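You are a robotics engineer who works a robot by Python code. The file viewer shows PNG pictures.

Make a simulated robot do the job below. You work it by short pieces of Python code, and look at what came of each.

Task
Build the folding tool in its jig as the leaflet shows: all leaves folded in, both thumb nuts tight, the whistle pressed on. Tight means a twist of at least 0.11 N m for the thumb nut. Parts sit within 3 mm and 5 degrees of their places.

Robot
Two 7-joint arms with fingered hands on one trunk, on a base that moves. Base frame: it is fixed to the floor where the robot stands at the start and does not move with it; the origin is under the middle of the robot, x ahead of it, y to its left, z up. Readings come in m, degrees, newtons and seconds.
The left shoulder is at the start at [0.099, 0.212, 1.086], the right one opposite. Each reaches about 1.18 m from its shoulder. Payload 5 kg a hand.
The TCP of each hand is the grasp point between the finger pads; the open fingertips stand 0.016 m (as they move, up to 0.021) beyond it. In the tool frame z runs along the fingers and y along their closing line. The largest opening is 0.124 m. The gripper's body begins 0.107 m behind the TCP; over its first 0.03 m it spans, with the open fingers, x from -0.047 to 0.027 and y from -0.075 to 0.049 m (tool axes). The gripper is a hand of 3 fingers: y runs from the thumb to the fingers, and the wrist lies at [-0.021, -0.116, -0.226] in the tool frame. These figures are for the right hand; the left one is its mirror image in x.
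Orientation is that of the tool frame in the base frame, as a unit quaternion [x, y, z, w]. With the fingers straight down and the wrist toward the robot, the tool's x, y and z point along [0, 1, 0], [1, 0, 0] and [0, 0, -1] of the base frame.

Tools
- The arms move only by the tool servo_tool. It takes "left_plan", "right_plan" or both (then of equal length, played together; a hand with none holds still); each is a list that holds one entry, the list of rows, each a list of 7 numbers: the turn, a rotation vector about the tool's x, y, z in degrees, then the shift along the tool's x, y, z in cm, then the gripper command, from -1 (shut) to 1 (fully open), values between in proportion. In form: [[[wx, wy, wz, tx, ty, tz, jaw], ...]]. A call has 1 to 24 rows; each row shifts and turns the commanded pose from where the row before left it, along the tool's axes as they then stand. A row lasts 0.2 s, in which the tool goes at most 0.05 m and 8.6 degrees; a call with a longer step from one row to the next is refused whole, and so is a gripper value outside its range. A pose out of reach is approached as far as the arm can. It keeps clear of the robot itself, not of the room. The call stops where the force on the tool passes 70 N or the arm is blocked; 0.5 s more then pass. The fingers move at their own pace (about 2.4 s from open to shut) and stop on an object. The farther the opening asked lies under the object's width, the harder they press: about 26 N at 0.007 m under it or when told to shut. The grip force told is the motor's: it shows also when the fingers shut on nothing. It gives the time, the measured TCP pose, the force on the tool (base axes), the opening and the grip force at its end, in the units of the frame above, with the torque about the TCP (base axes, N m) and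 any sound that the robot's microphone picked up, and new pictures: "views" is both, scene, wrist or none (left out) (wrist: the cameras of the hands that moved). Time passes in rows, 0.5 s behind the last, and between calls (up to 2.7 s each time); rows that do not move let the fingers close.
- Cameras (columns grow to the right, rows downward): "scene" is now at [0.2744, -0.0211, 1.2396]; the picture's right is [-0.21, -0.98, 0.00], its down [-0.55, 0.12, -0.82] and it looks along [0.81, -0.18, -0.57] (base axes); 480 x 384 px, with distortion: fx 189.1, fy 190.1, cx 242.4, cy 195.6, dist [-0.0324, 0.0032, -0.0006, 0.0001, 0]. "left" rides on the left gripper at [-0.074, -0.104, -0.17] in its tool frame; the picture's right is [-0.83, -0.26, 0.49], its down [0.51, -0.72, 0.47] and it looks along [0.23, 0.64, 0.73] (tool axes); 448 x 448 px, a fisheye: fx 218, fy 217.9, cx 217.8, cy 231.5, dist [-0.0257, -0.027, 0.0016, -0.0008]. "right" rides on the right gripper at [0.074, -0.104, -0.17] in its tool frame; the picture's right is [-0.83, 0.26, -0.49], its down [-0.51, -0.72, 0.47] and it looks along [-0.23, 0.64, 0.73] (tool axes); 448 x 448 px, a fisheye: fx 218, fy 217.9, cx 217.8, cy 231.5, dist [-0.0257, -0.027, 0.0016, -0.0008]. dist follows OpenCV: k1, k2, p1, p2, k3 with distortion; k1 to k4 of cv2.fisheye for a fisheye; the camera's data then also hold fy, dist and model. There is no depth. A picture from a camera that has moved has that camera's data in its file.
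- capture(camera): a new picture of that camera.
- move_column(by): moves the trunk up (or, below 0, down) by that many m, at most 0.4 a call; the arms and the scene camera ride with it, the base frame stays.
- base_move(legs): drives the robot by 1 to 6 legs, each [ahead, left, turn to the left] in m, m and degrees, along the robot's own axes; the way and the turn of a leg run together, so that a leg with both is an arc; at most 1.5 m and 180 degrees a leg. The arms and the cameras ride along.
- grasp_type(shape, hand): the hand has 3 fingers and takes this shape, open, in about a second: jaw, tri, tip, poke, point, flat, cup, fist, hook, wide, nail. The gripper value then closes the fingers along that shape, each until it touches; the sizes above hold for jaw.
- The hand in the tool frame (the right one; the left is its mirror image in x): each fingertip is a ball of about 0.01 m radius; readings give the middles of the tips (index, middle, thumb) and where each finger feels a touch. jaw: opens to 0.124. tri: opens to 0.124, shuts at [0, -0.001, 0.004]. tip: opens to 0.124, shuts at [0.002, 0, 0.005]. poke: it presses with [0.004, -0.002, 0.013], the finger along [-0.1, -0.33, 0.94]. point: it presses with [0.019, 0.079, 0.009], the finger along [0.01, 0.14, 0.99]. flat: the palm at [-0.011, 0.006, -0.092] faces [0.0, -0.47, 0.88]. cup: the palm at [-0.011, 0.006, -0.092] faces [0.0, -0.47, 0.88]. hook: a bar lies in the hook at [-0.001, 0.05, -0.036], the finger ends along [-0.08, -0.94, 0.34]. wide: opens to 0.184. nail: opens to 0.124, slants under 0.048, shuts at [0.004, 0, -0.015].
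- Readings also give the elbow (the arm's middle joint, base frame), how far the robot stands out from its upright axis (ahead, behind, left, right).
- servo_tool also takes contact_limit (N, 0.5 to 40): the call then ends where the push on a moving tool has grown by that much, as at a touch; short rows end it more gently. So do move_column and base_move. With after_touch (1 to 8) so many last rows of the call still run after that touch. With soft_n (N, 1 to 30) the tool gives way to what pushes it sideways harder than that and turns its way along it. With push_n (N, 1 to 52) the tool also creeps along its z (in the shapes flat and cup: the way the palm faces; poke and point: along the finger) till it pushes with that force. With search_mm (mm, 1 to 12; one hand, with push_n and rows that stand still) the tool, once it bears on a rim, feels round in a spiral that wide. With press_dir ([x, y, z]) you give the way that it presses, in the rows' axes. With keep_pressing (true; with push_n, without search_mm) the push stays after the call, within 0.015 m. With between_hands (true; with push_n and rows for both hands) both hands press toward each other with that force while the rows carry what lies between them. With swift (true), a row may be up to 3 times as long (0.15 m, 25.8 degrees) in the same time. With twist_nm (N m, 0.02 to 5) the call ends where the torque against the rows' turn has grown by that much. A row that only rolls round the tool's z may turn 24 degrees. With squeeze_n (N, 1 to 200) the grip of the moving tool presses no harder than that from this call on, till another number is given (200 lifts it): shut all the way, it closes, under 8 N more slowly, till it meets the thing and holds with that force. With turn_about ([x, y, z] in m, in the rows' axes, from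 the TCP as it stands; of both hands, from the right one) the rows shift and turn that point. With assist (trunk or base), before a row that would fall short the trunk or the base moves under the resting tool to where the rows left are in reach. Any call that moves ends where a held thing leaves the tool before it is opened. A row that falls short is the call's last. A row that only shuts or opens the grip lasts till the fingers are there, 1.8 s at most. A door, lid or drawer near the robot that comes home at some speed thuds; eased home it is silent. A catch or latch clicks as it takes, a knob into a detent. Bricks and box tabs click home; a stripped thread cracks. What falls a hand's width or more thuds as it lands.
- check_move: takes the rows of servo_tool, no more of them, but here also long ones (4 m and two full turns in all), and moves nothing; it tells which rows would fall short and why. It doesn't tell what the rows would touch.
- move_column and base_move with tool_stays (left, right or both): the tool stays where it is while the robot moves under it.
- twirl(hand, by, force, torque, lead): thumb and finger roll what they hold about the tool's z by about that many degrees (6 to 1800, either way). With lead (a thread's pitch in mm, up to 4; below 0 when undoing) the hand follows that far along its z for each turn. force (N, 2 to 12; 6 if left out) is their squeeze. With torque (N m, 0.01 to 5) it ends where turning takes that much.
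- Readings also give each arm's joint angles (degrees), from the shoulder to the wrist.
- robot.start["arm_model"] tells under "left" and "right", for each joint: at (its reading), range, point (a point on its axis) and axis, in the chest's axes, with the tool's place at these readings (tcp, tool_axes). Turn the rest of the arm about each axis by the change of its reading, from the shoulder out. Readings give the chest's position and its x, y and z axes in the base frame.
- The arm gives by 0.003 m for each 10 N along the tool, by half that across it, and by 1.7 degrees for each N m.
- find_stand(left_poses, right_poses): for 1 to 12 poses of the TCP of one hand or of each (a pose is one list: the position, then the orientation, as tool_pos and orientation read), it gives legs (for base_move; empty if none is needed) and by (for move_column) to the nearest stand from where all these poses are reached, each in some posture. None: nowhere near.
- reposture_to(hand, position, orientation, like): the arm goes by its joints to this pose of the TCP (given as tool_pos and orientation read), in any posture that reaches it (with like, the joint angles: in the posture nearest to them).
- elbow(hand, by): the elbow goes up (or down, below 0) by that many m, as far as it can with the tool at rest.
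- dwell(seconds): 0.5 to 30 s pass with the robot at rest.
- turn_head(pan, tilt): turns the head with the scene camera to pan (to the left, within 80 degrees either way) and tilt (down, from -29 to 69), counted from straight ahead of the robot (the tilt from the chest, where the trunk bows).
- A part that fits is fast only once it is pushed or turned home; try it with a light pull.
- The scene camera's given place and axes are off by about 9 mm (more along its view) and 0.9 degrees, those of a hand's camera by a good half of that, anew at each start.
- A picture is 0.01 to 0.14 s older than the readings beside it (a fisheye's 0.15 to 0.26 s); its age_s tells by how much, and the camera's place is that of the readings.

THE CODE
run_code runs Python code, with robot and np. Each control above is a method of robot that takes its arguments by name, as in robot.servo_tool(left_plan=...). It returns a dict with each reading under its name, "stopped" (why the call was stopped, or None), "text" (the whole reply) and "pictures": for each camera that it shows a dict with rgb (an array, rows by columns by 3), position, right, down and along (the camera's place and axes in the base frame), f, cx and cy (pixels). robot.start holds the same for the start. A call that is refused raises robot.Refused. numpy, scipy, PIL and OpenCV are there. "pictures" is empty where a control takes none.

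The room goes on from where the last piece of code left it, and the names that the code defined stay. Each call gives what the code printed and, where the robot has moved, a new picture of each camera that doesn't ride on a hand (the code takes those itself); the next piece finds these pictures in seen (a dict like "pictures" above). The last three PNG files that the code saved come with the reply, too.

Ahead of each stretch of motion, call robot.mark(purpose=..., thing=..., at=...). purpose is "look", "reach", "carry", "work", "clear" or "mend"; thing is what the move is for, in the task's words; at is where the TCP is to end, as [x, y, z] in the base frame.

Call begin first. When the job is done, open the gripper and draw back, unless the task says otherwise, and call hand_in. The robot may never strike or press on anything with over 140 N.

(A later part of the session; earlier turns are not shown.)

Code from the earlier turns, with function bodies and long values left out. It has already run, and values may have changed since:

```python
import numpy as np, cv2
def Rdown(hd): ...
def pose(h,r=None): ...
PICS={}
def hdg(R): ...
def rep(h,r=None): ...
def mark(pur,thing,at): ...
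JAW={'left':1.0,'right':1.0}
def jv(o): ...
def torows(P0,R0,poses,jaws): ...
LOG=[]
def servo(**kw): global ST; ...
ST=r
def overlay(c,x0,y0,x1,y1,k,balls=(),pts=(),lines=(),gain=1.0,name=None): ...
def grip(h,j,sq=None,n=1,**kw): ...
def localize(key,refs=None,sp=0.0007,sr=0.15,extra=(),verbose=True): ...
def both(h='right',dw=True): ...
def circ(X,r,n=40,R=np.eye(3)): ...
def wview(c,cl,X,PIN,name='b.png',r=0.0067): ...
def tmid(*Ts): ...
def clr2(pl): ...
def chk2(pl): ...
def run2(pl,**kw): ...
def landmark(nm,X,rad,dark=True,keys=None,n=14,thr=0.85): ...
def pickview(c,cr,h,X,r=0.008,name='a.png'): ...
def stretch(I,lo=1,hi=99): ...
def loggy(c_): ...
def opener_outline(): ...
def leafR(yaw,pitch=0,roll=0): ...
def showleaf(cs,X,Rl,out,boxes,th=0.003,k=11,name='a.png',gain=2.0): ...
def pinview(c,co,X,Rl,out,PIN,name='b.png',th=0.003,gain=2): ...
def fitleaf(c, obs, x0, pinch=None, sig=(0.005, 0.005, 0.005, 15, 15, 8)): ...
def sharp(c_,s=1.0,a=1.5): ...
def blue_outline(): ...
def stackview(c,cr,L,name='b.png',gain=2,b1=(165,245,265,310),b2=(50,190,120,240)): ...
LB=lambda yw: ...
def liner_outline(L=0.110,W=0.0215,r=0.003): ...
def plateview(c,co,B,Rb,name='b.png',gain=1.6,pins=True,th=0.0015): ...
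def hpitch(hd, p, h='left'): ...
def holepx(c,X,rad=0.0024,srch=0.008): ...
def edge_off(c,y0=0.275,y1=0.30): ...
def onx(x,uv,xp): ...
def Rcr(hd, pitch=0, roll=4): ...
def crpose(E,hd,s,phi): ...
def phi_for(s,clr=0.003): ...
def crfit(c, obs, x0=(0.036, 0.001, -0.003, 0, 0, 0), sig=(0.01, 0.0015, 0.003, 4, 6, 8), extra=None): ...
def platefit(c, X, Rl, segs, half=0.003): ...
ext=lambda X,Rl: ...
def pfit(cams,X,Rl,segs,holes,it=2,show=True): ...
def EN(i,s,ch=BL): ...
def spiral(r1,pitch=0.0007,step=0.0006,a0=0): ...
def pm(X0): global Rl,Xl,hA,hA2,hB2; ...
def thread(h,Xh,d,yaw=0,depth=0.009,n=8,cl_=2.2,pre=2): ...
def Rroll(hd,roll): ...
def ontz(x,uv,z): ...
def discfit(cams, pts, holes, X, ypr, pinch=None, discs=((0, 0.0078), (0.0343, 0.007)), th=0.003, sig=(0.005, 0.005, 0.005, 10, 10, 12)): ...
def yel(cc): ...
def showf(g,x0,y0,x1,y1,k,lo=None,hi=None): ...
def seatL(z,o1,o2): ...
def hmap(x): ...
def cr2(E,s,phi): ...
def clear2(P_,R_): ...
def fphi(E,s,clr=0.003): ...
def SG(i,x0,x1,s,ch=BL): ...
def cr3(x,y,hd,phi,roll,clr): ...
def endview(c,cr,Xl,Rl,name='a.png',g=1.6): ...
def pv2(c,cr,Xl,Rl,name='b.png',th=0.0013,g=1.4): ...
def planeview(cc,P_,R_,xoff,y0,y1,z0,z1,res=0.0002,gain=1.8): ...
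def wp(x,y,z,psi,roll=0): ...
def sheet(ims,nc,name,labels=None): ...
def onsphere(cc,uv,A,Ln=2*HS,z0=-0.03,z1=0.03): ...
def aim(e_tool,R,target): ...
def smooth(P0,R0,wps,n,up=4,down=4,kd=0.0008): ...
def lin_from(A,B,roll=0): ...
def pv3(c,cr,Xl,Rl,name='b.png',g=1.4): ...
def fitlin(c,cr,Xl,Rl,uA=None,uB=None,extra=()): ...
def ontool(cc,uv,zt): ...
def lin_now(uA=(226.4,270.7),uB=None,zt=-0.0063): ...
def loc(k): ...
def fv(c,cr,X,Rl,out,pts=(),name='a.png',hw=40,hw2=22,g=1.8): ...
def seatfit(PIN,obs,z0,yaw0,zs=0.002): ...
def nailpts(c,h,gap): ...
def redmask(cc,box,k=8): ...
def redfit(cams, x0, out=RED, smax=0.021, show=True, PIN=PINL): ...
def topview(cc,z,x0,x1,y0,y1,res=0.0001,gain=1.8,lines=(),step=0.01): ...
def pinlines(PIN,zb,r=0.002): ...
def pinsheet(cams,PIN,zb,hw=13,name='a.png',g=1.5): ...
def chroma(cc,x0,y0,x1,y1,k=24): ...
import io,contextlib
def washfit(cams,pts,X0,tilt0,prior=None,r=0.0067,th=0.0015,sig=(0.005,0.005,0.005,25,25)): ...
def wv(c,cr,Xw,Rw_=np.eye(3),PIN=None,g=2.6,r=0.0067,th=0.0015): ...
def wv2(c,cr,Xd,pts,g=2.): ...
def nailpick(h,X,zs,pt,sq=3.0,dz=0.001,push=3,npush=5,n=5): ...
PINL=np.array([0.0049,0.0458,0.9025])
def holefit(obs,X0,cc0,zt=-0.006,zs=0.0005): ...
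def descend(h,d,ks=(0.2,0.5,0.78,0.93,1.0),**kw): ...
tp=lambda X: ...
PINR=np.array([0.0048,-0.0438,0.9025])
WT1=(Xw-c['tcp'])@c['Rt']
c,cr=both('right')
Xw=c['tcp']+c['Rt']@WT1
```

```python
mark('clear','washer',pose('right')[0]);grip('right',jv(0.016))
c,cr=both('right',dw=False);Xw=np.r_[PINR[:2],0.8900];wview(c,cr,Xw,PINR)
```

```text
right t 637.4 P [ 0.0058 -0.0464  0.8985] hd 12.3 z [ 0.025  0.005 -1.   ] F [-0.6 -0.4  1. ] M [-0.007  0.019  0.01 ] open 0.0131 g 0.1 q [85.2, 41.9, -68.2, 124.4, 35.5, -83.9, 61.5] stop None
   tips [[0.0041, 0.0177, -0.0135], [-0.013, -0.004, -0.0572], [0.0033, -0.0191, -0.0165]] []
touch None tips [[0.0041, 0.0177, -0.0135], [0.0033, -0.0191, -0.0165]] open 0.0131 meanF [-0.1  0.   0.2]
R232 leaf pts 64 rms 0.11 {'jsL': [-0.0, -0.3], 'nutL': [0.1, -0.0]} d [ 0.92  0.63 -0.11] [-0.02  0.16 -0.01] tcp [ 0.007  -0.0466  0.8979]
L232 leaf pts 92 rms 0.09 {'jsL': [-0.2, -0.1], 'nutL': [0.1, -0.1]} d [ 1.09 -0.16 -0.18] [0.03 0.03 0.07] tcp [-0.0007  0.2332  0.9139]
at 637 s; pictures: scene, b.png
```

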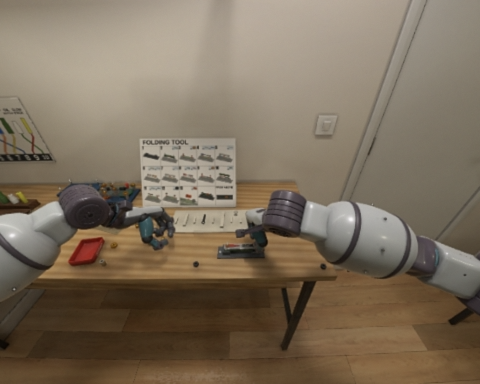

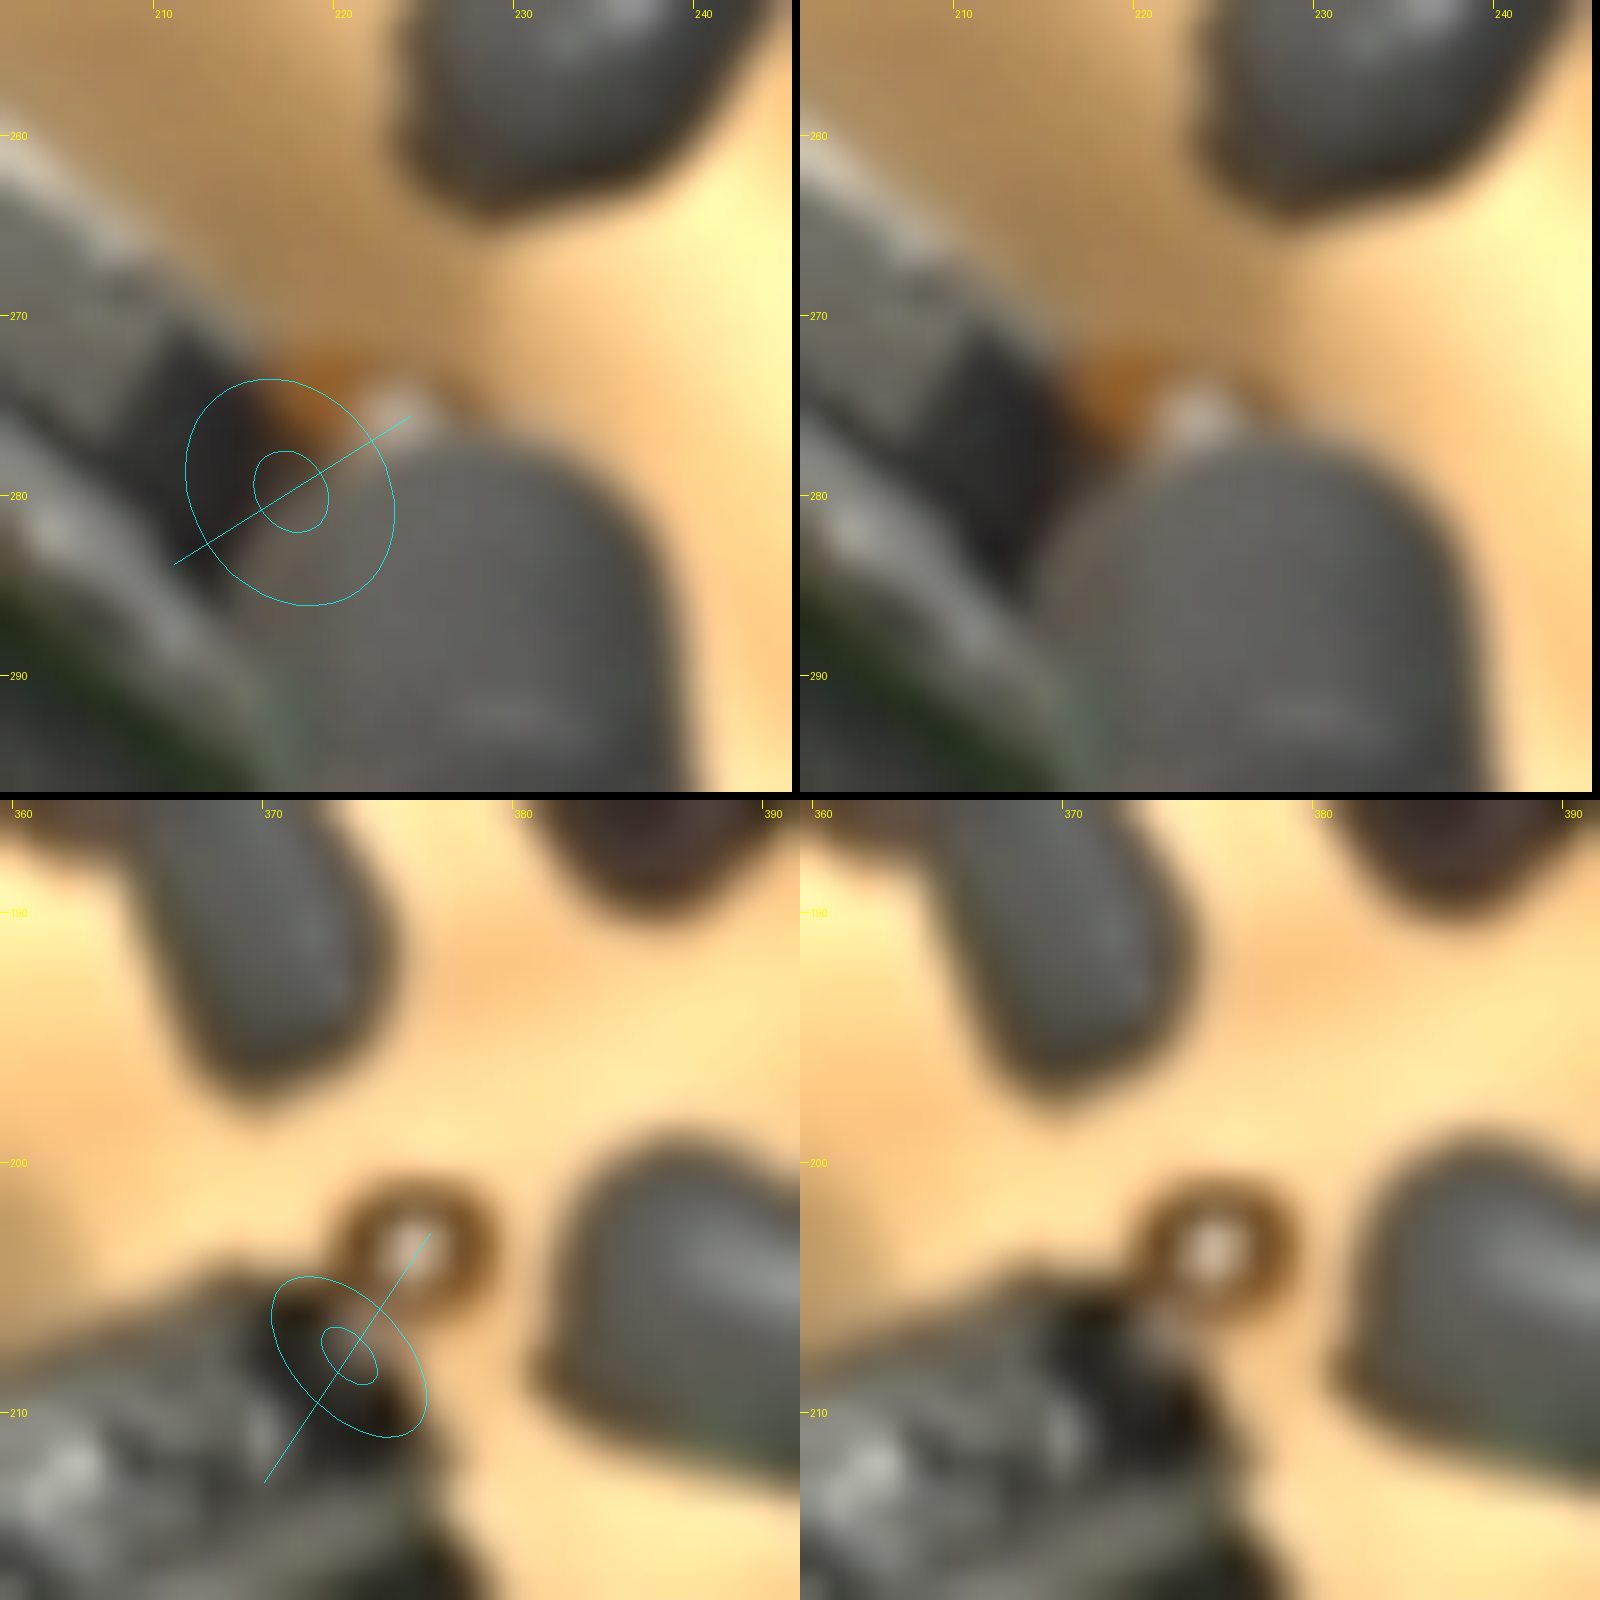

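```python
c,cr=both('right')
pts=[(1,uv,0.25,'e') for uv in[(372.5,204.2),(373.6,201.9),(376.3,200.5),(378.6,201.2),(379.7,203.3),(378.6,205.7),(376.3,206.7)]]+[(0,uv,0.4,'e') for uv in[(215.8,273.5),(218,271.8),(221.5,271.6),(226,273),(228.8,275.3)]]
for t0 in([-25,15],[25,-15],[-25,-15],[20,20]):
    Xt,Rt_=washfit([c,cr],pts,PINR-[0,0,0.0015],t0,sig=(0.001,0.001,0.003,60,60),th=0.0012);print('  normal',Rt_[:,2].round(2),(Xt-PINR)*1000)
Xt,Rt_=washfit([c,cr],pts,PINR-[0,0,0.0015],[-25,15],sig=(0.001,0.001,0.003,60,60),th=0.0012)
wv(c,cr,Xt,Rt_,PIN=PINR,g=1.8,th=0.0012)
```

```text
touch None tips [[0.0041, 0.0177, -0.0135], [0.0033, -0.0191, -0.0165]] open 0.0149 meanF [0.  0.1 0. ]
R233 leaf pts 65 rms 0.12 {'jsL': [-0.0, -0.3], 'nutL': [0.1, -0.0]} d [ 0.89  0.64 -0.14] [-0.03  0.16 -0.01] tcp [ 0.007  -0.0466  0.8979]
L233 leaf pts 92 rms 0.09 {'jsL': [-0.2, -0.2], 'nutL': [0.0, -0.1]} d [ 1.07 -0.13 -0.19] [0.03 0.04 0.06] tcp [-0.0007  0.2333  0.9139]
fit [  4.6 -42.7 901.1 -26.   30.2] sd [0.3 0.4 0.4 3.2 2.9] res [ 0.2 -0.9  0.1 -0.1  0.  -0.1 -0.1  0.3 -0.2  0.4  0.5 -0.1]
  normal [0.48 0.42 0.77] [-0.1931  1.0761 -1.3644]
fit [  4.6 -42.7 901.1 -25.8  30. ] sd [0.3 0.4 0.4 3.2 2.9] res [ 0.2 -0.9  0.2 -0.1  0.  -0.1 -0.1  0.4 -0.2  0.4  0.5 -0.1]
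  normal [0.48 0.42 0.77] [-0.1914  1.0626 -1.3713]
fit [  4.6 -42.7 901.1 -25.9  30.1] sd [0.3 0.4 0.4 3.2 2.9] res [ 0.2 -0.9  0.1 -0.1  0.  -0.1 -0.1  0.3 -0.2  0.4  0.5 -0.1]
  normal [0.48 0.42 0.77] [-0.1926  1.0708 -1.3689]
fit [  4.6 -42.7 901.1 -25.8  30.1] sd [0.3 0.4 0.4 3.2 2.9] res [ 0.2 -0.9  0.2 -0.1  0.  -0.1 -0.1  0.4 -0.2  0.4  0.5 -0.1]
  normal [0.48 0.42 0.77] [-0.1921  1.0695 -1.3657]
fit [  4.6 -42.7 901.1 -26.   30.2] sd [0.3 0.4 0.4 3.2 2.9] res [ 0.2 -0.9  0.1 -0.1  0.  -0.1 -0.1  0.3 -0.2  0.4  0.5 -0.1]
at 638 s; pictures: scene, a.png
```

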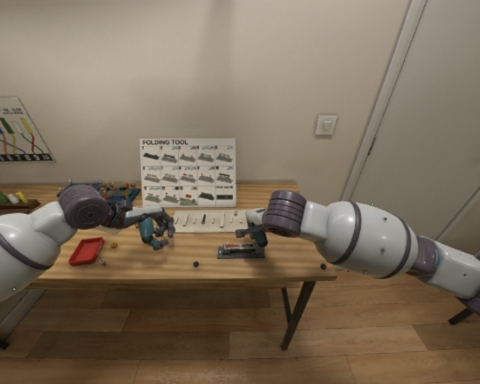

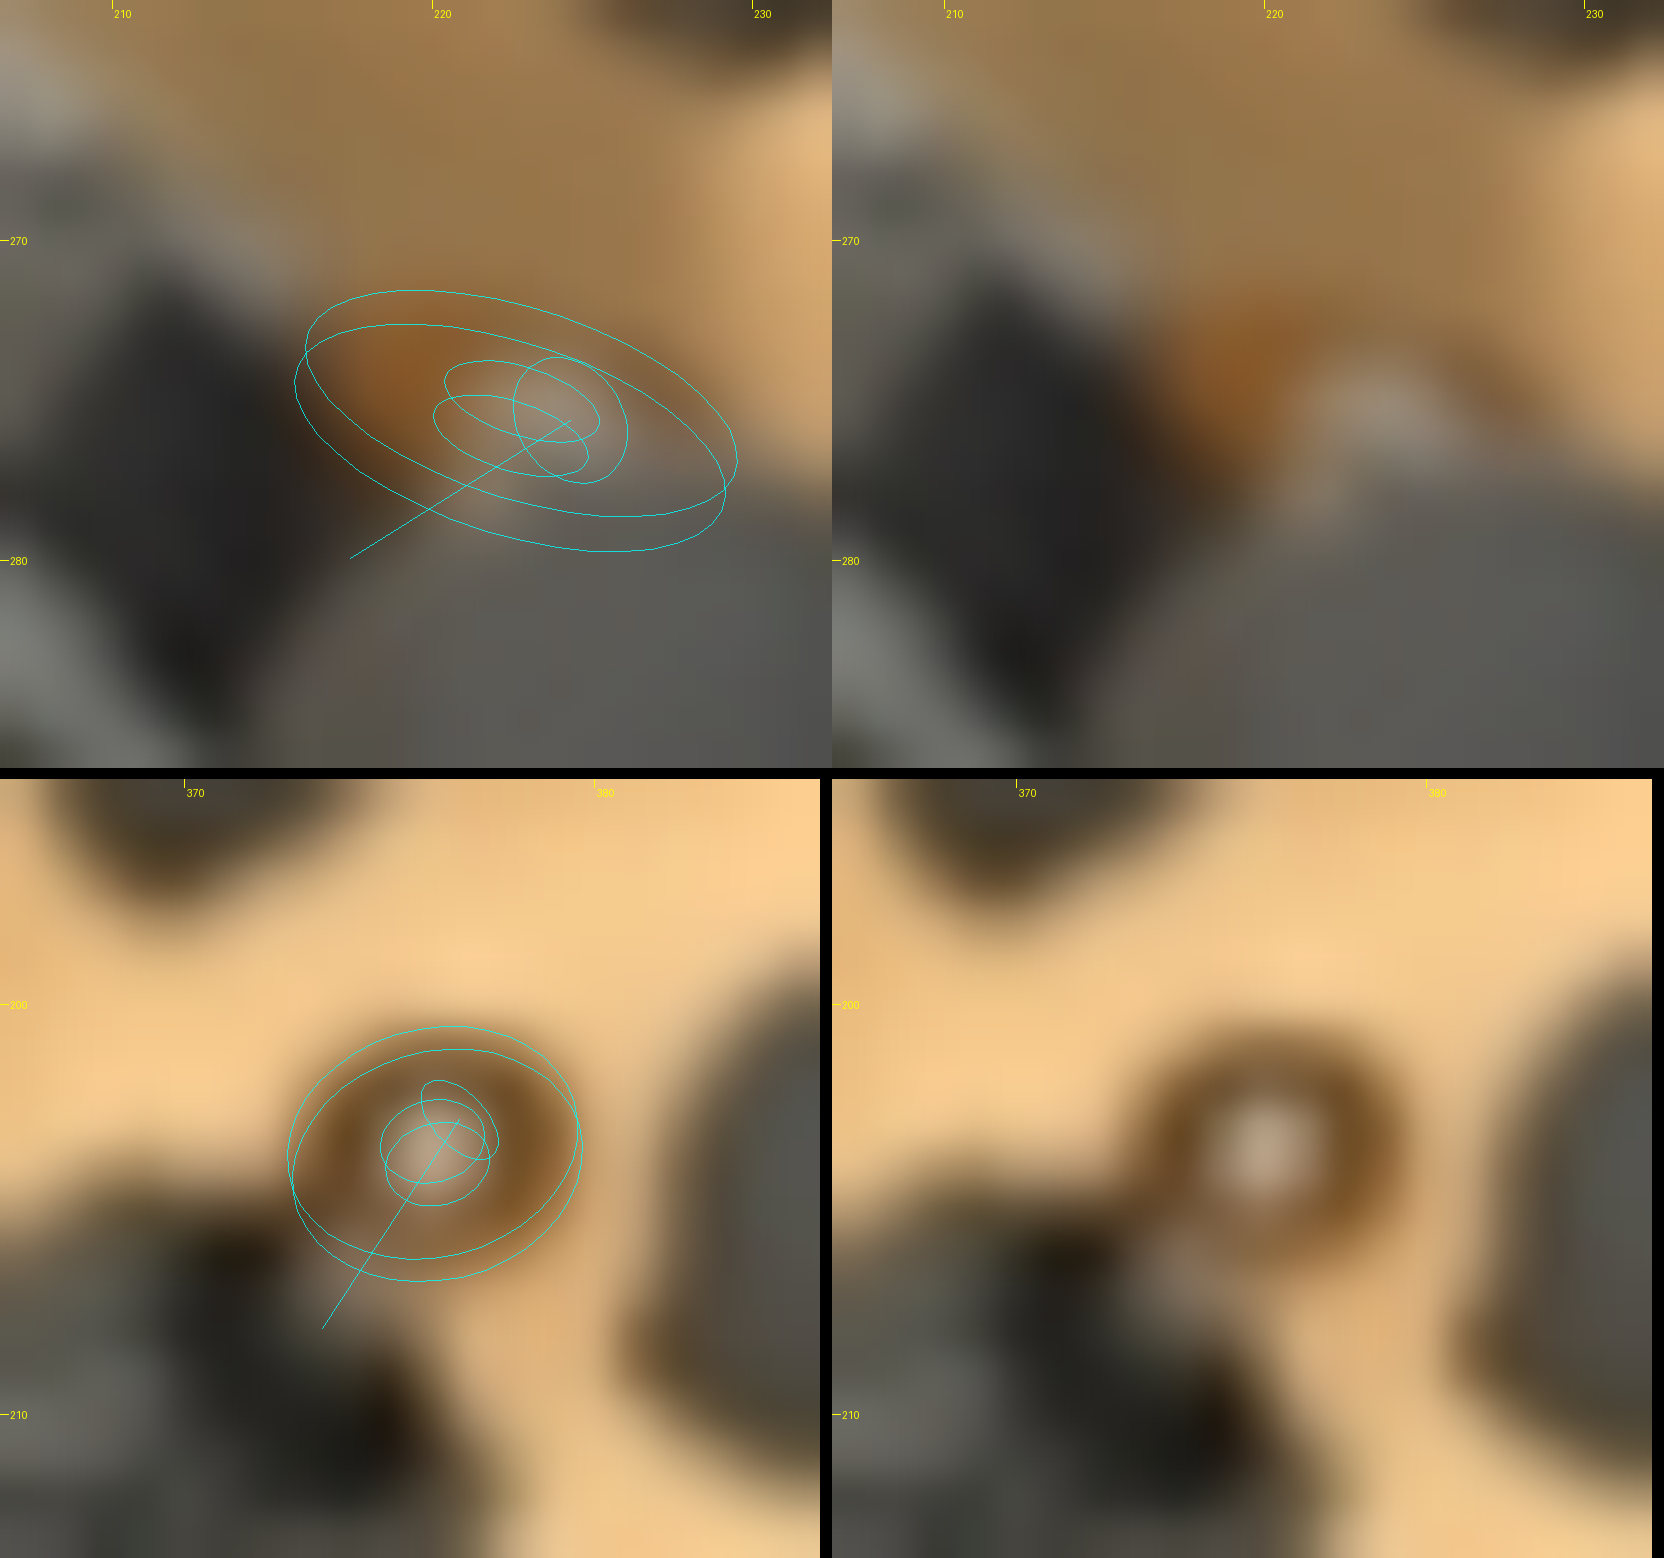

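```python
PINR=np.array([0.0048,-0.0434,0.9025]);P0,R0=pose('right');mark('mend','washer',P0+[0.0075,0,-0.003])
ps=[(P0+np.array(d)/1000,R0) for d in([0,0,3],[2,0,5.5],[6,0,5.8],[7.4,0,4.8],[7.4,0,3],[7.4,0,1.5],[7.4,0,0],[7.4,0,-1.5],[7.4,0,-3])]
r=servo(right_plan=[torows(P0,R0,ps,[JAW['right']]*len(ps))],contact_limit=1.8);rep('right')
c,cr=both('right');Xw=np.r_[PINR[:2],0.8900];wview(c,cr,Xw,PINR)
```

```text
right t 640.0 P [ 0.0138 -0.0462  0.8939] hd 12.3 z [ 0.025  0.005 -1.   ] F [-0.5 -0.7  0. ] M [-0.006 -0.013  0.03 ] open 0.0149 g 0.0 q [85.0, 41.5, -67.9, 123.2, 35.5, -83.3, 60.8] stop None
touch None tips [[0.0041, 0.0177, -0.0135], [0.0033, -0.0191, -0.0165]] open 0.0149 meanF [0.2 0.3 0.2]
R234 leaf pts 65 rms 0.11 {'jsL': [0.1, -0.3], 'nutL': [-0.0, -0.1]} d [ 1.34 -0.    0.75] [ 0.05  0.12 -0.06] tcp [ 0.0147 -0.0468  0.895 ]
L234 leaf pts 91 rms 0.09 {'jsL': [-0.2, -0.1], 'nutL': [0.1, -0.1]} d [ 0.96 -0.15 -0.08] [0.03 0.04 0.06] tcp [-0.0008  0.2333  0.914 ]
at 641 s; pictures: scene, b.png
```

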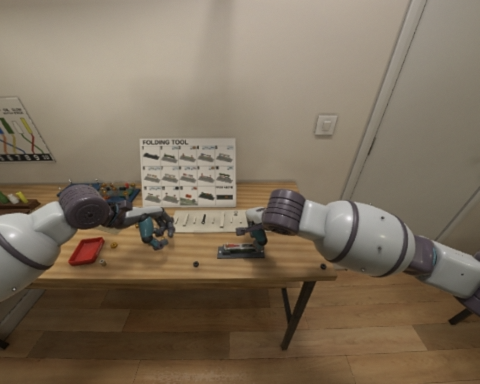

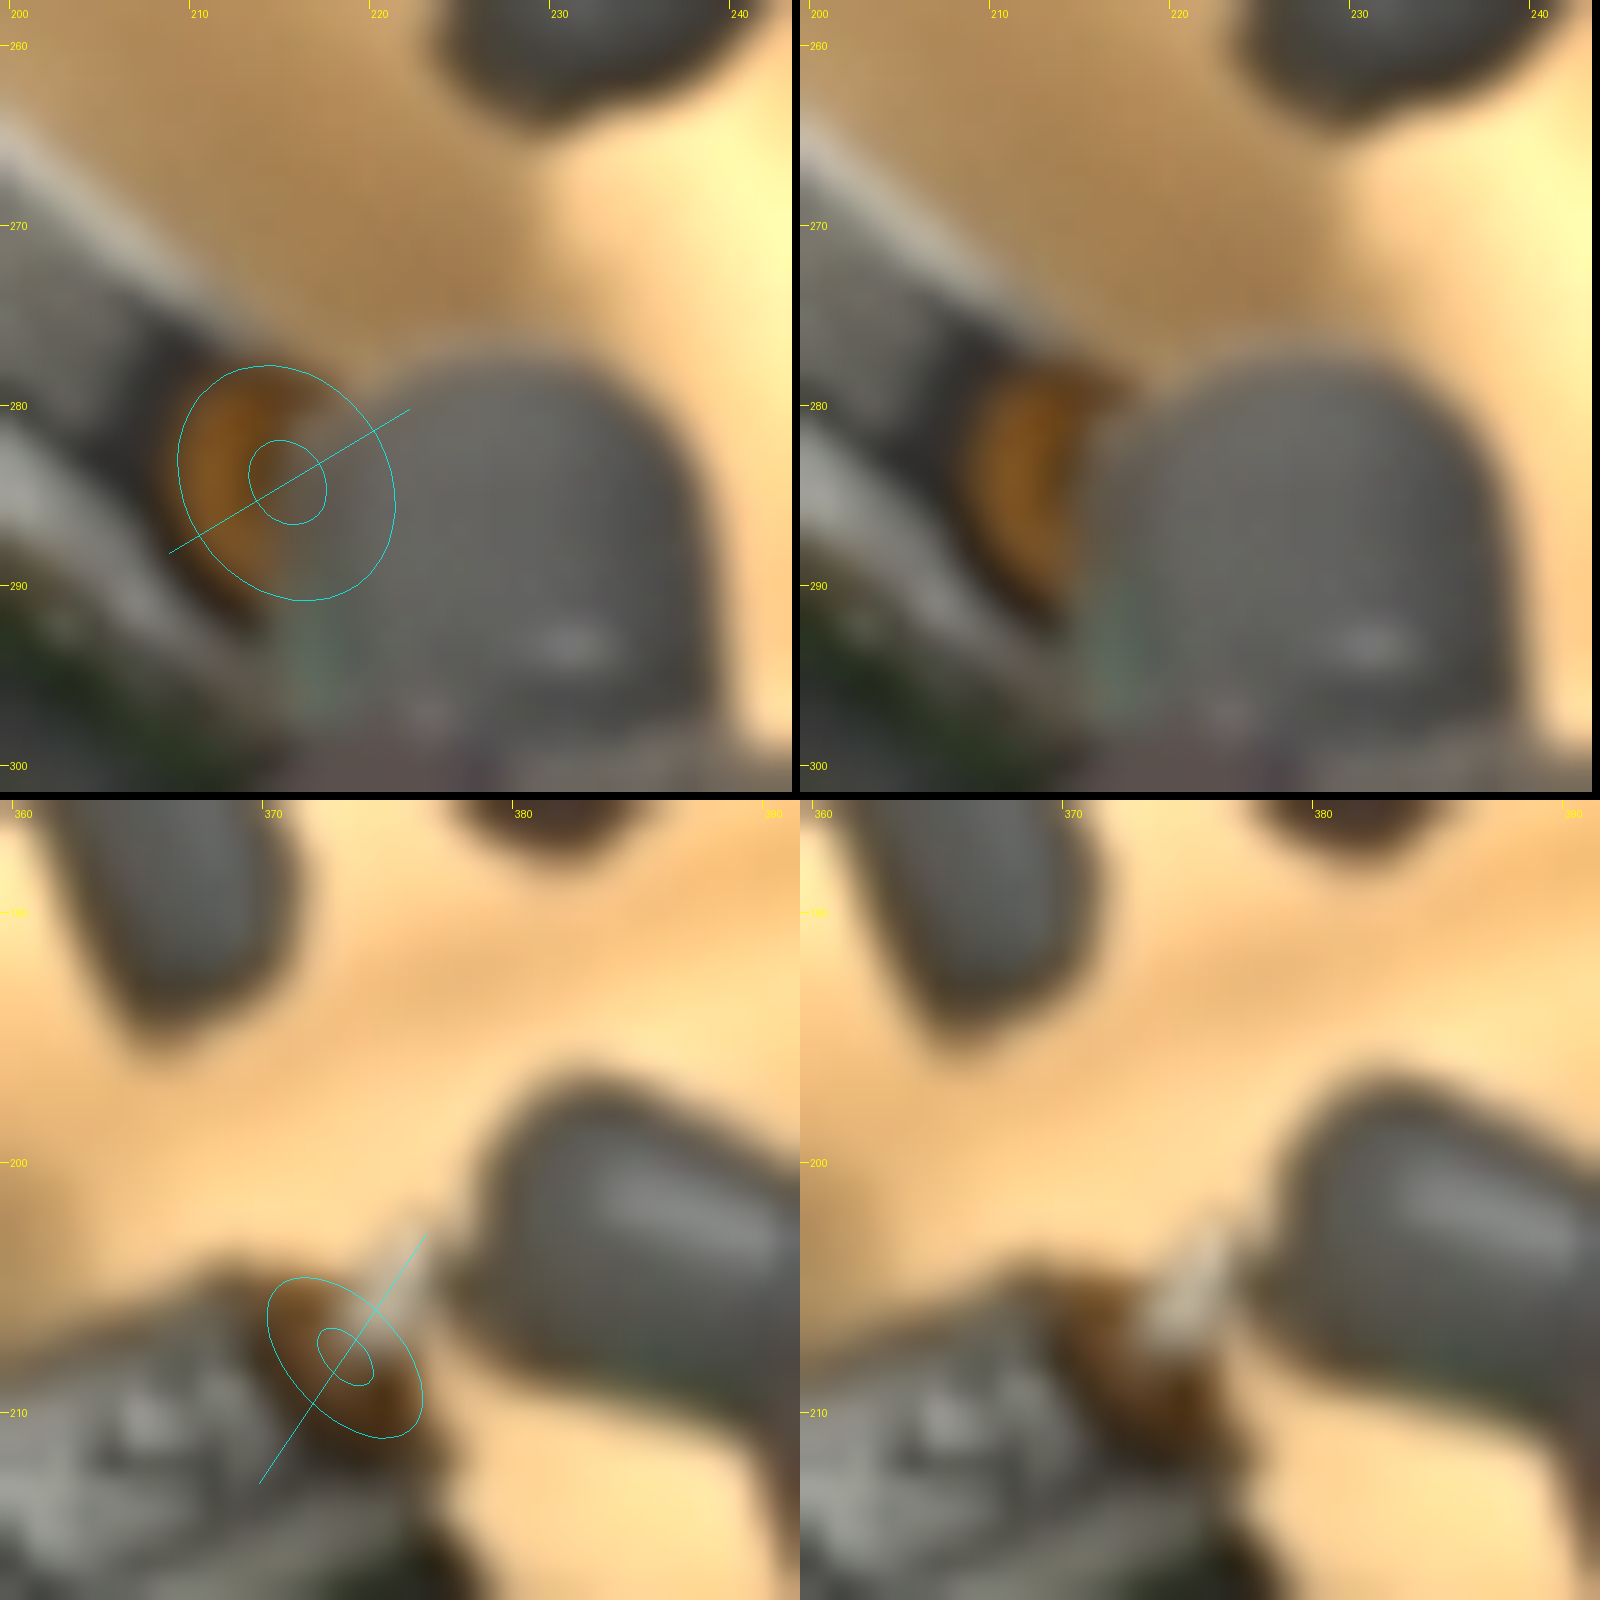

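```python
for i,(kw,r_) in enumerate(LOG[:48]):
    h='left' if 'left_plan' in kw and 'right_plan' not in kw else 'right'
    Pp,Rr=pose(h,r_)
    print(i,r_['t'],h[0],r_[h+'_shape'],Pp.round(4),round(hdg(Rr)),Rr[:,2].round(2),'j',round(kw[h+'_plan'][0][-1][-1],2),{k:v for k,v in kw.items() if 'plan' not in k},'o',r_[h+'_opening'],'g',r_[h+'_gripper_force'],r_.get(h+'_touch'),(r_['stopped'] or '')[28:60])
```

```text
0 6.9 l jaw [0.2351 0.4161 0.9571] 33 [ 0.36  0.06 -0.93] j -0.52 {} o 0.0309 g 0.0 None 
1 8.7 l jaw [0.2328 0.2319 0.9558] 49 [ 0.25  0.07 -0.96] j -0.52 {} o 0.0296 g 0.0 None 
2 13.5 l jaw [0.0991 0.2347 0.9505] 20 [ 0.03 -0.2  -0.98] j -0.52 {} o 0.0296 g 0.0 None 
3 15.1 l jaw [-0.0017  0.2332  0.9126] -7 [-0.16 -0.42 -0.89] j -0.52 {} o 0.0296 g 0.1 None 
4 22.4 r jaw [ 0.1098 -0.0304  0.9242] 65 [-0.  0. -1.] j -0.48 {} o 0.0349 g 3.0 None 
5 24.0 r jaw [0.155  0.0729 0.9164] 90 [ 0.  0. -1.] j -0.48 {} o 0.0326 g 0.0 None 
6 26.0 r jaw [0.1556 0.074  0.885 ] 91 [ 0.01 -0.01 -1.  ] j -0.55 {} o 0.0283 g 0.1 None 
7 28.5 r jaw [0.1534 0.0752 0.8725] 91 [-0.01  0.   -1.  ] j -0.55 {'contact_limit': 3} o 0.0259 g 0.0 [None, None, [0.0037, -0.0342, 0.0095]] ): the force on the tool changed
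8 30.2 r jaw [0.1535 0.0748 0.8723] 91 [-0.01  0.   -1.  ] j -1.0 {'squeeze_n': 12} o 0.0177 g 12.1 [[0.009, 0.0109, 0.0052], [-0.0153, 0.0096, 0.0049], [-0.0001, -0.0123, 0.005]] 
9 31.7 r jaw [0.1538 0.0753 0.8892] 91 [-0.01  0.01 -1.  ] j -1.0 {} o 0.0022 g 0.2 None ): the held thing left the tool;
10 35.6 r jaw [0.1086 0.027  0.9219] 0 [ 0.    0.49 -0.87] j -1.0 {} o 0.0001 g 12.4 None 
11 39.2 r tip [0.1104 0.0396 0.9044] 0 [ 0.    0.5  -0.87] j -0.71 {} o 0.018 g 0.0 None 
12 41.5 r tip [0.1082 0.0535 0.884 ] 0 [-0.    0.49 -0.87] j -0.71 {'contact_limit': 3} o 0.0182 g 0.0 None 
13 44.0 r tip [0.109  0.0505 0.885 ] 0 [ 0.    0.49 -0.87] j -1 {'squeeze_n': 6} o 0.0001 g 3.1 [[0.0008, -0.0017, 0.0059], None, [-0.0004, -0.0059, 0.0057]] 
14 47.0 r tip [0.109  0.0565 0.9033] 0 [ 0.  0. -1.] j -1.0 {} o 0.0001 g 5.7 None 
15 53.0 r nail [0.1094 0.0575 0.9051] 0 [ 0.  0. -1.] j -0.35 {} o 0.0397 g 0.0 None 
16 55.1 r nail [0.1094 0.0575 0.9051] 0 [ 0.  0. -1.] j -0.68 {} o 0.0202 g 0.1 None 
17 57.9 r nail [0.1017 0.0492 0.8647] 0 [-0.14 -0.   -0.99] j -0.68 {'contact_limit': 3} o 0.0204 g 0.1 None 
18 60.6 r nail [0.0509 0.0507 0.8653] 0 [-0.14 -0.   -0.99] j -0.68 {'contact_limit': 4} o 0.0204 g 0.0 None 
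19 64.7 r nail [0.1093 0.055  0.8608] 89 [ 0. -0. -1.] j -0.52 {} o 0.0307 g 0.1 None 
20 68.3 l nail [-0.0022  0.2325  0.9132] -7 [-0.16 -0.42 -0.89] j -0.77 {} o 0.0151 g 0.0 None 
21 69.5 r nail [0.1073 0.0553 0.8536] 89 [ 0.  0. -1.] j -0.52 {} o 0.0307 g 0.1 None 
22 70.7 r nail [0.1086 0.056  0.8503] 89 [-0.  0. -1.] j -0.52 {'push_n': 3} o 0.0307 g 0.0 [[0.0101, 0.0193, -0.0044], None, None] 
23 72.2 r nail [0.1085 0.0563 0.8497] 89 [ 0.  0. -1.] j -1.0 {'push_n': 3, 'squeeze_n': 5} o 0.0149 g 4.5 [[0.0029, 0.0091, -0.0069], None, [-0.0002, -0.0143, -0.0069]] 
24 73.9 r nail [0.1072 0.0556 0.8778] 89 [ 0.  0. -1.] j -1 {} o 0.0147 g 4.5 [[-0.0005, 0.0087, -0.0071], None, [-0.0027, -0.0132, -0.0064]] 
25 74.9 r nail [0.1071 0.0557 0.8777] 89 [ 0.  0. -1.] j -1.0 {'squeeze_n': 9} o 0.0143 g 8.8 [[-0.0008, 0.0079, -0.0067], None, [-0.003, -0.0129, -0.0063]] 
26 79.0 r nail [0.0065 0.0004 0.877 ] -1 [ 0.    0.11 -0.99] j -1.0 {} o 0.014 g 8.9 [[-0.0011, 0.0084, -0.0068], None, [-0.0026, -0.0141, -0.0061]] 
27 80.6 r nail [0.0071 0.0011 0.871 ] 0 [ 0.    0.11 -0.99] j -1.0 {'contact_limit': 2.5} o 0.014 g 9.0 [[-0.0002, 0.0078, -0.0057], None, [-0.0035, -0.0135, -0.0061]] 
28 82.2 r nail [0.0071 0.001  0.871 ] 0 [ 0.    0.11 -0.99] j -1.0 {'contact_limit': 2} o 0.014 g 9.0 [[-0.0014, 0.008, -0.0064], None, [-0.0033, -0.0142, -0.0069]] ): the force on the tool changed
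29 84.0 r nail [0.0071 0.0011 0.871 ] 0 [ 0.    0.11 -0.99] j -1.0 {'push_n': 2} o 0.014 g 9.1 [[-0.0006, 0.0079, -0.0066], None, [-0.003, -0.014, -0.0059]] 
30 85.2 r nail [ 0.0068 -0.      0.8695] -2 [ 0.01  0.11 -0.99] j -1.0 {} o 0.0134 g 9.9 [[-0.0009, 0.0078, -0.0057], None, [-0.0037, -0.0132, -0.0046]] 
31 86.6 r nail [0.0068 0.0011 0.8687] -2 [ 0.01  0.11 -0.99] j -1 {'push_n': 2} o 0.0134 g 8.8 [[-0.0016, 0.0074, -0.0064], None, [-0.0029, -0.0145, -0.0048]] 
32 88.9 r nail [0.0061 0.0012 0.8674] -2 [ 0.01  0.1  -0.99] j -0.48 {} o 0.0311 g 0.0 None 
33 90.8 r nail [ 0.0597 -0.0497  0.9203] 15 [-0.  0. -1.] j -0.68 {} o 0.0209 g 0.1 None 
34 94.1 r nail [ 0.136  -0.2601  0.8704] 90 [ 0.  0. -1.] j -0.77 {} o 0.0136 g 0.1 None 
35 95.8 r nail [ 0.1411 -0.2608  0.8592] 90 [-0.  0. -1.] j -0.77 {'contact_limit': 3} o 0.0136 g 0.2 None 
36 96.8 r nail [ 0.1416 -0.2615  0.8563] 90 [ 0.  0. -1.] j -0.77 {} o 0.0136 g 0.0 None 
37 98.1 r nail [ 0.1415 -0.2614  0.8565] 90 [ 0.  0. -1.] j -1.0 {'squeeze_n': 4} o 0.0024 g 4.3 [[0.0037, 0.004, -0.0067], None, [0.0045, -0.0093, -0.0067]] 
38 102.1 r nail [0.0058 0.044  0.9017] 0 [-0. -0. -1.] j -1.0 {} o 0.002 g 3.9 [[0.0042, 0.004, -0.0054], None, [0.0047, -0.0085, -0.0069]] 
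39 103.4 r nail [0.0052 0.0421 0.8978] 0 [-0.  0. -1.] j -1.0 {} o 0.002 g 4.5 [[0.0042, 0.0039, -0.0069], None, [0.0053, -0.0082, -0.0073]] 
40 105.8 r nail [0.0074 0.0424 0.8916] 0 [-0.  0. -1.] j -1.0 {'contact_limit': 2} o 0.002 g 4.1 [[0.0042, 0.0031, -0.0064], None, [0.0051, -0.0077, -0.0063]] 
41 107.3 r nail [0.0055 0.0425 0.8871] 0 [-0.  0. -1.] j -1.0 {'contact_limit': 3} o 0.002 g 3.8 [[0.0038, 0.0045, -0.0063], None, [0.0051, -0.008, -0.0071]] 
42 108.8 r nail [0.0057 0.0426 0.8871] 0 [-0.  0. -1.] j -0.77 {} o 0.014 g 0.1 None 
43 110.5 r nail [ 0.0525 -0.0396  0.9208] 20 [ 0. -0. -1.] j -0.77 {} o 0.0141 g 0.0 None 
44 113.8 r nail [ 0.1954 -0.2616  0.868 ] 90 [-0.    0.01 -1.  ] j -0.77 {} o 0.0141 g 0.0 None 
45 115.8 r nail [ 0.1978 -0.2604  0.8571] 90 [-0.  0. -1.] j -0.77 {'contact_limit': 3} o 0.0141 g 0.0 None 
46 117.8 r nail [ 0.1978 -0.2605  0.8574] 90 [-0.  0. -1.] j -1 {'squeeze_n': 4} o 0.0025 g 4.1 [[0.004, 0.0029, -0.0075], None, [0.0045, -0.0095, -0.0075]] 
47 121.7 r nail [ 0.0074 -0.0496  0.8987] 0 [ 0.    0.01 -1.  ] j -1.0 {} o 0.0024 g 3.9 [[0.0043, 0.0027, -0.0066], None, [0.0056, -0.0094, -0.0075]]
at 641 s; pictures: none, as the robot has not moved
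```

```python
with contextlib.redirect_stdout(io.StringIO()): LC={k:localize(k) for k in['R200','R204','R206','R207','R195','R216','R222']}
pinsheet([LC[k] for k in['R200','R204','R206','R207']],PINL,0.8893,g=1.0)
ims=[]
for cc in (PICS['L64'],LC['R195'],LC['R222']):
    ims.append(topview(cc,0.8668,0.10,0.235,-0.14,-0.095,res=0.00015,gain=1.3))
sheet(ims,3,'b.png')
```

```text
at 641 s; pictures: a.png, b.png
```

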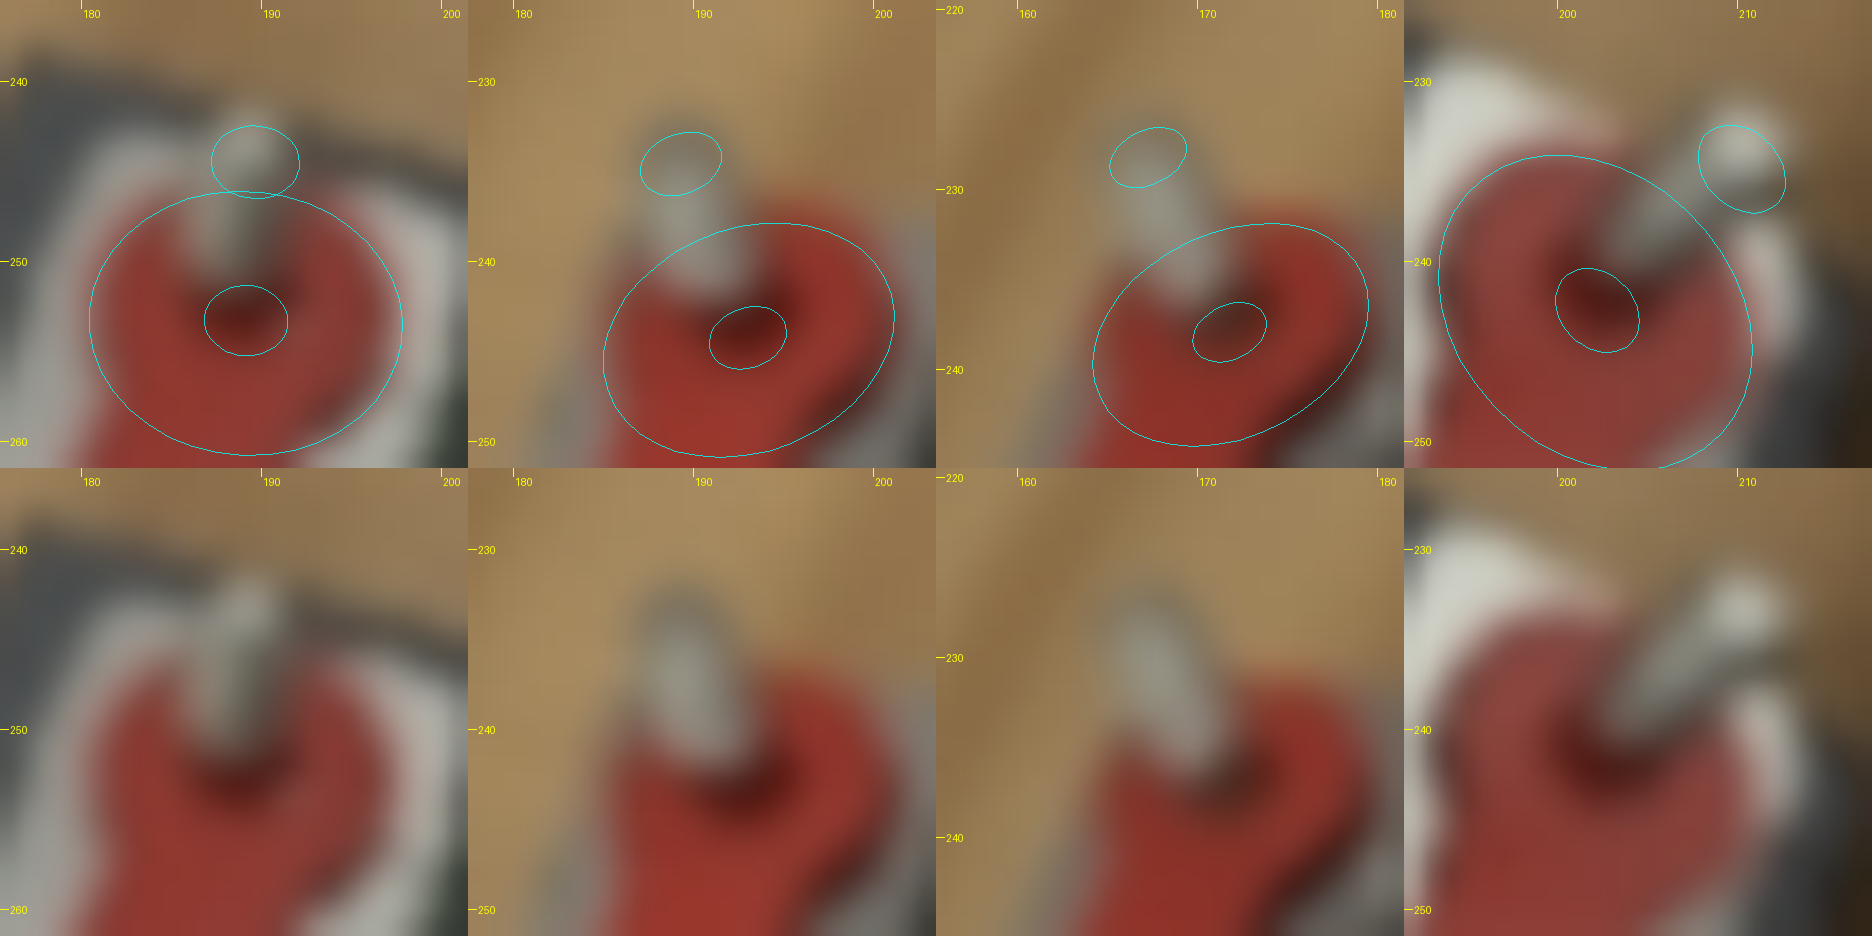

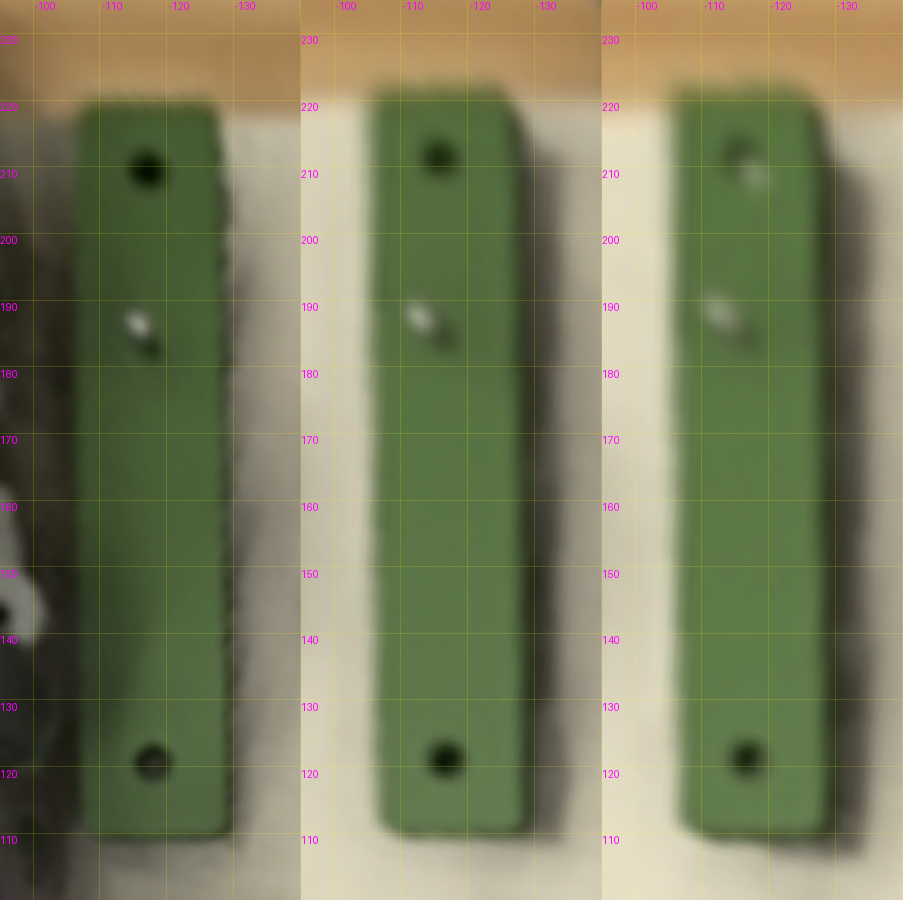

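```python
P0,R0=pose('right');JAW['right']=jv(0.025);j=JAW['right']
Rg=Rroll(89.3,1.0);TSH=np.array([0.1212,-0.1168,0.8648]);HT=np.array([0.017,-0.0015,-0.0087]);G=TSH-Rg@HT+[0,0,0.016];print(G);mark('reach','green top scale',G)
ps=[(P0+[-0.001,0,0.003],R0),(P0+[-0.001,0,0.010],R0)]
ps+=smooth(ps[-1][0],R0,[(P0+[0.012,-0.006,0.026],Rdown(22)),(np.array([0.085,-0.09,0.918]),Rdown(62)),(G+[-0.004,0.002,0.014],Rroll(87,1)),(G,Rg)],16,up=1,down=4,kd=0.0015)
rows=torows(P0,R0,ps,[j]*len(ps));print(np.abs(rows).max(0));r=servo(right_plan=[rows]);rep('right')
c,cr=both('right')
TSO=np.array([[-0.0105,-0.011,0],[0.1007,-0.011,0],[0.1007,0.011,0],[-0.0105,0.011,0],[-0.0105,-0.011,0]])
def tsl(X,R): return [X+(TSO+[0,0,s*0.002])@R.T for s in(1,-1)]+[circ(X+R@[k,0,0.002],0.0024,R=R) for k in(0,0.0902)]
nl=nailpts(c,'right',ST['right_opening']+0.007)
sheet([overlay(c,170,230,270,320,9,lines=ll,pts=nl,gain=1.4) for ll in(tsl(TSH,leafR(0.7)),[])]+[overlay(cr,310,120,380,180,13,lines=ll,pts=nl,gain=1.4) for ll in(tsl(TSH,leafR(0.7)),[])],2,'a.png')
```

```text
[ 0.1382 -0.1154  0.8721]
[0.8262 0.0955 6.9905 1.2347 0.7203 0.9417 0.5968]
right t 644.5 P [ 0.1395 -0.117   0.8719] hd 88.9 z [ 0.003  0.019 -1.   ] F [0.8 0.2 0.4] M [ 0.054 -0.    -0.03 ] open 0.0233 g 0.1 q [91.5, 38.1, -64.4, 81.5, 98.9, -71.6, -55.1] stop None
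touch None tips [[0.0039, 0.0234, -0.0136], [0.002, -0.0236, -0.0164]] open 0.0233 meanF [ 0.6 -0.3 -0.1]
R235 leaf pts 16 rms 0.13 {'jsR': [0.0, -0.0]} d [0.08 0.35 0.24] [ 0.03 -0.03  0.02] tcp [ 0.1391 -0.1169  0.8724]
L235 leaf pts 92 rms 0.09 {'jsL': [-0.2, -0.1], 'nutL': [0.0, -0.1]} d [ 1.   -0.14 -0.1 ] [0.03 0.03 0.07] tcp [-0.0008  0.2333  0.914 ]
at 645 s; pictures: scene, a.png
```

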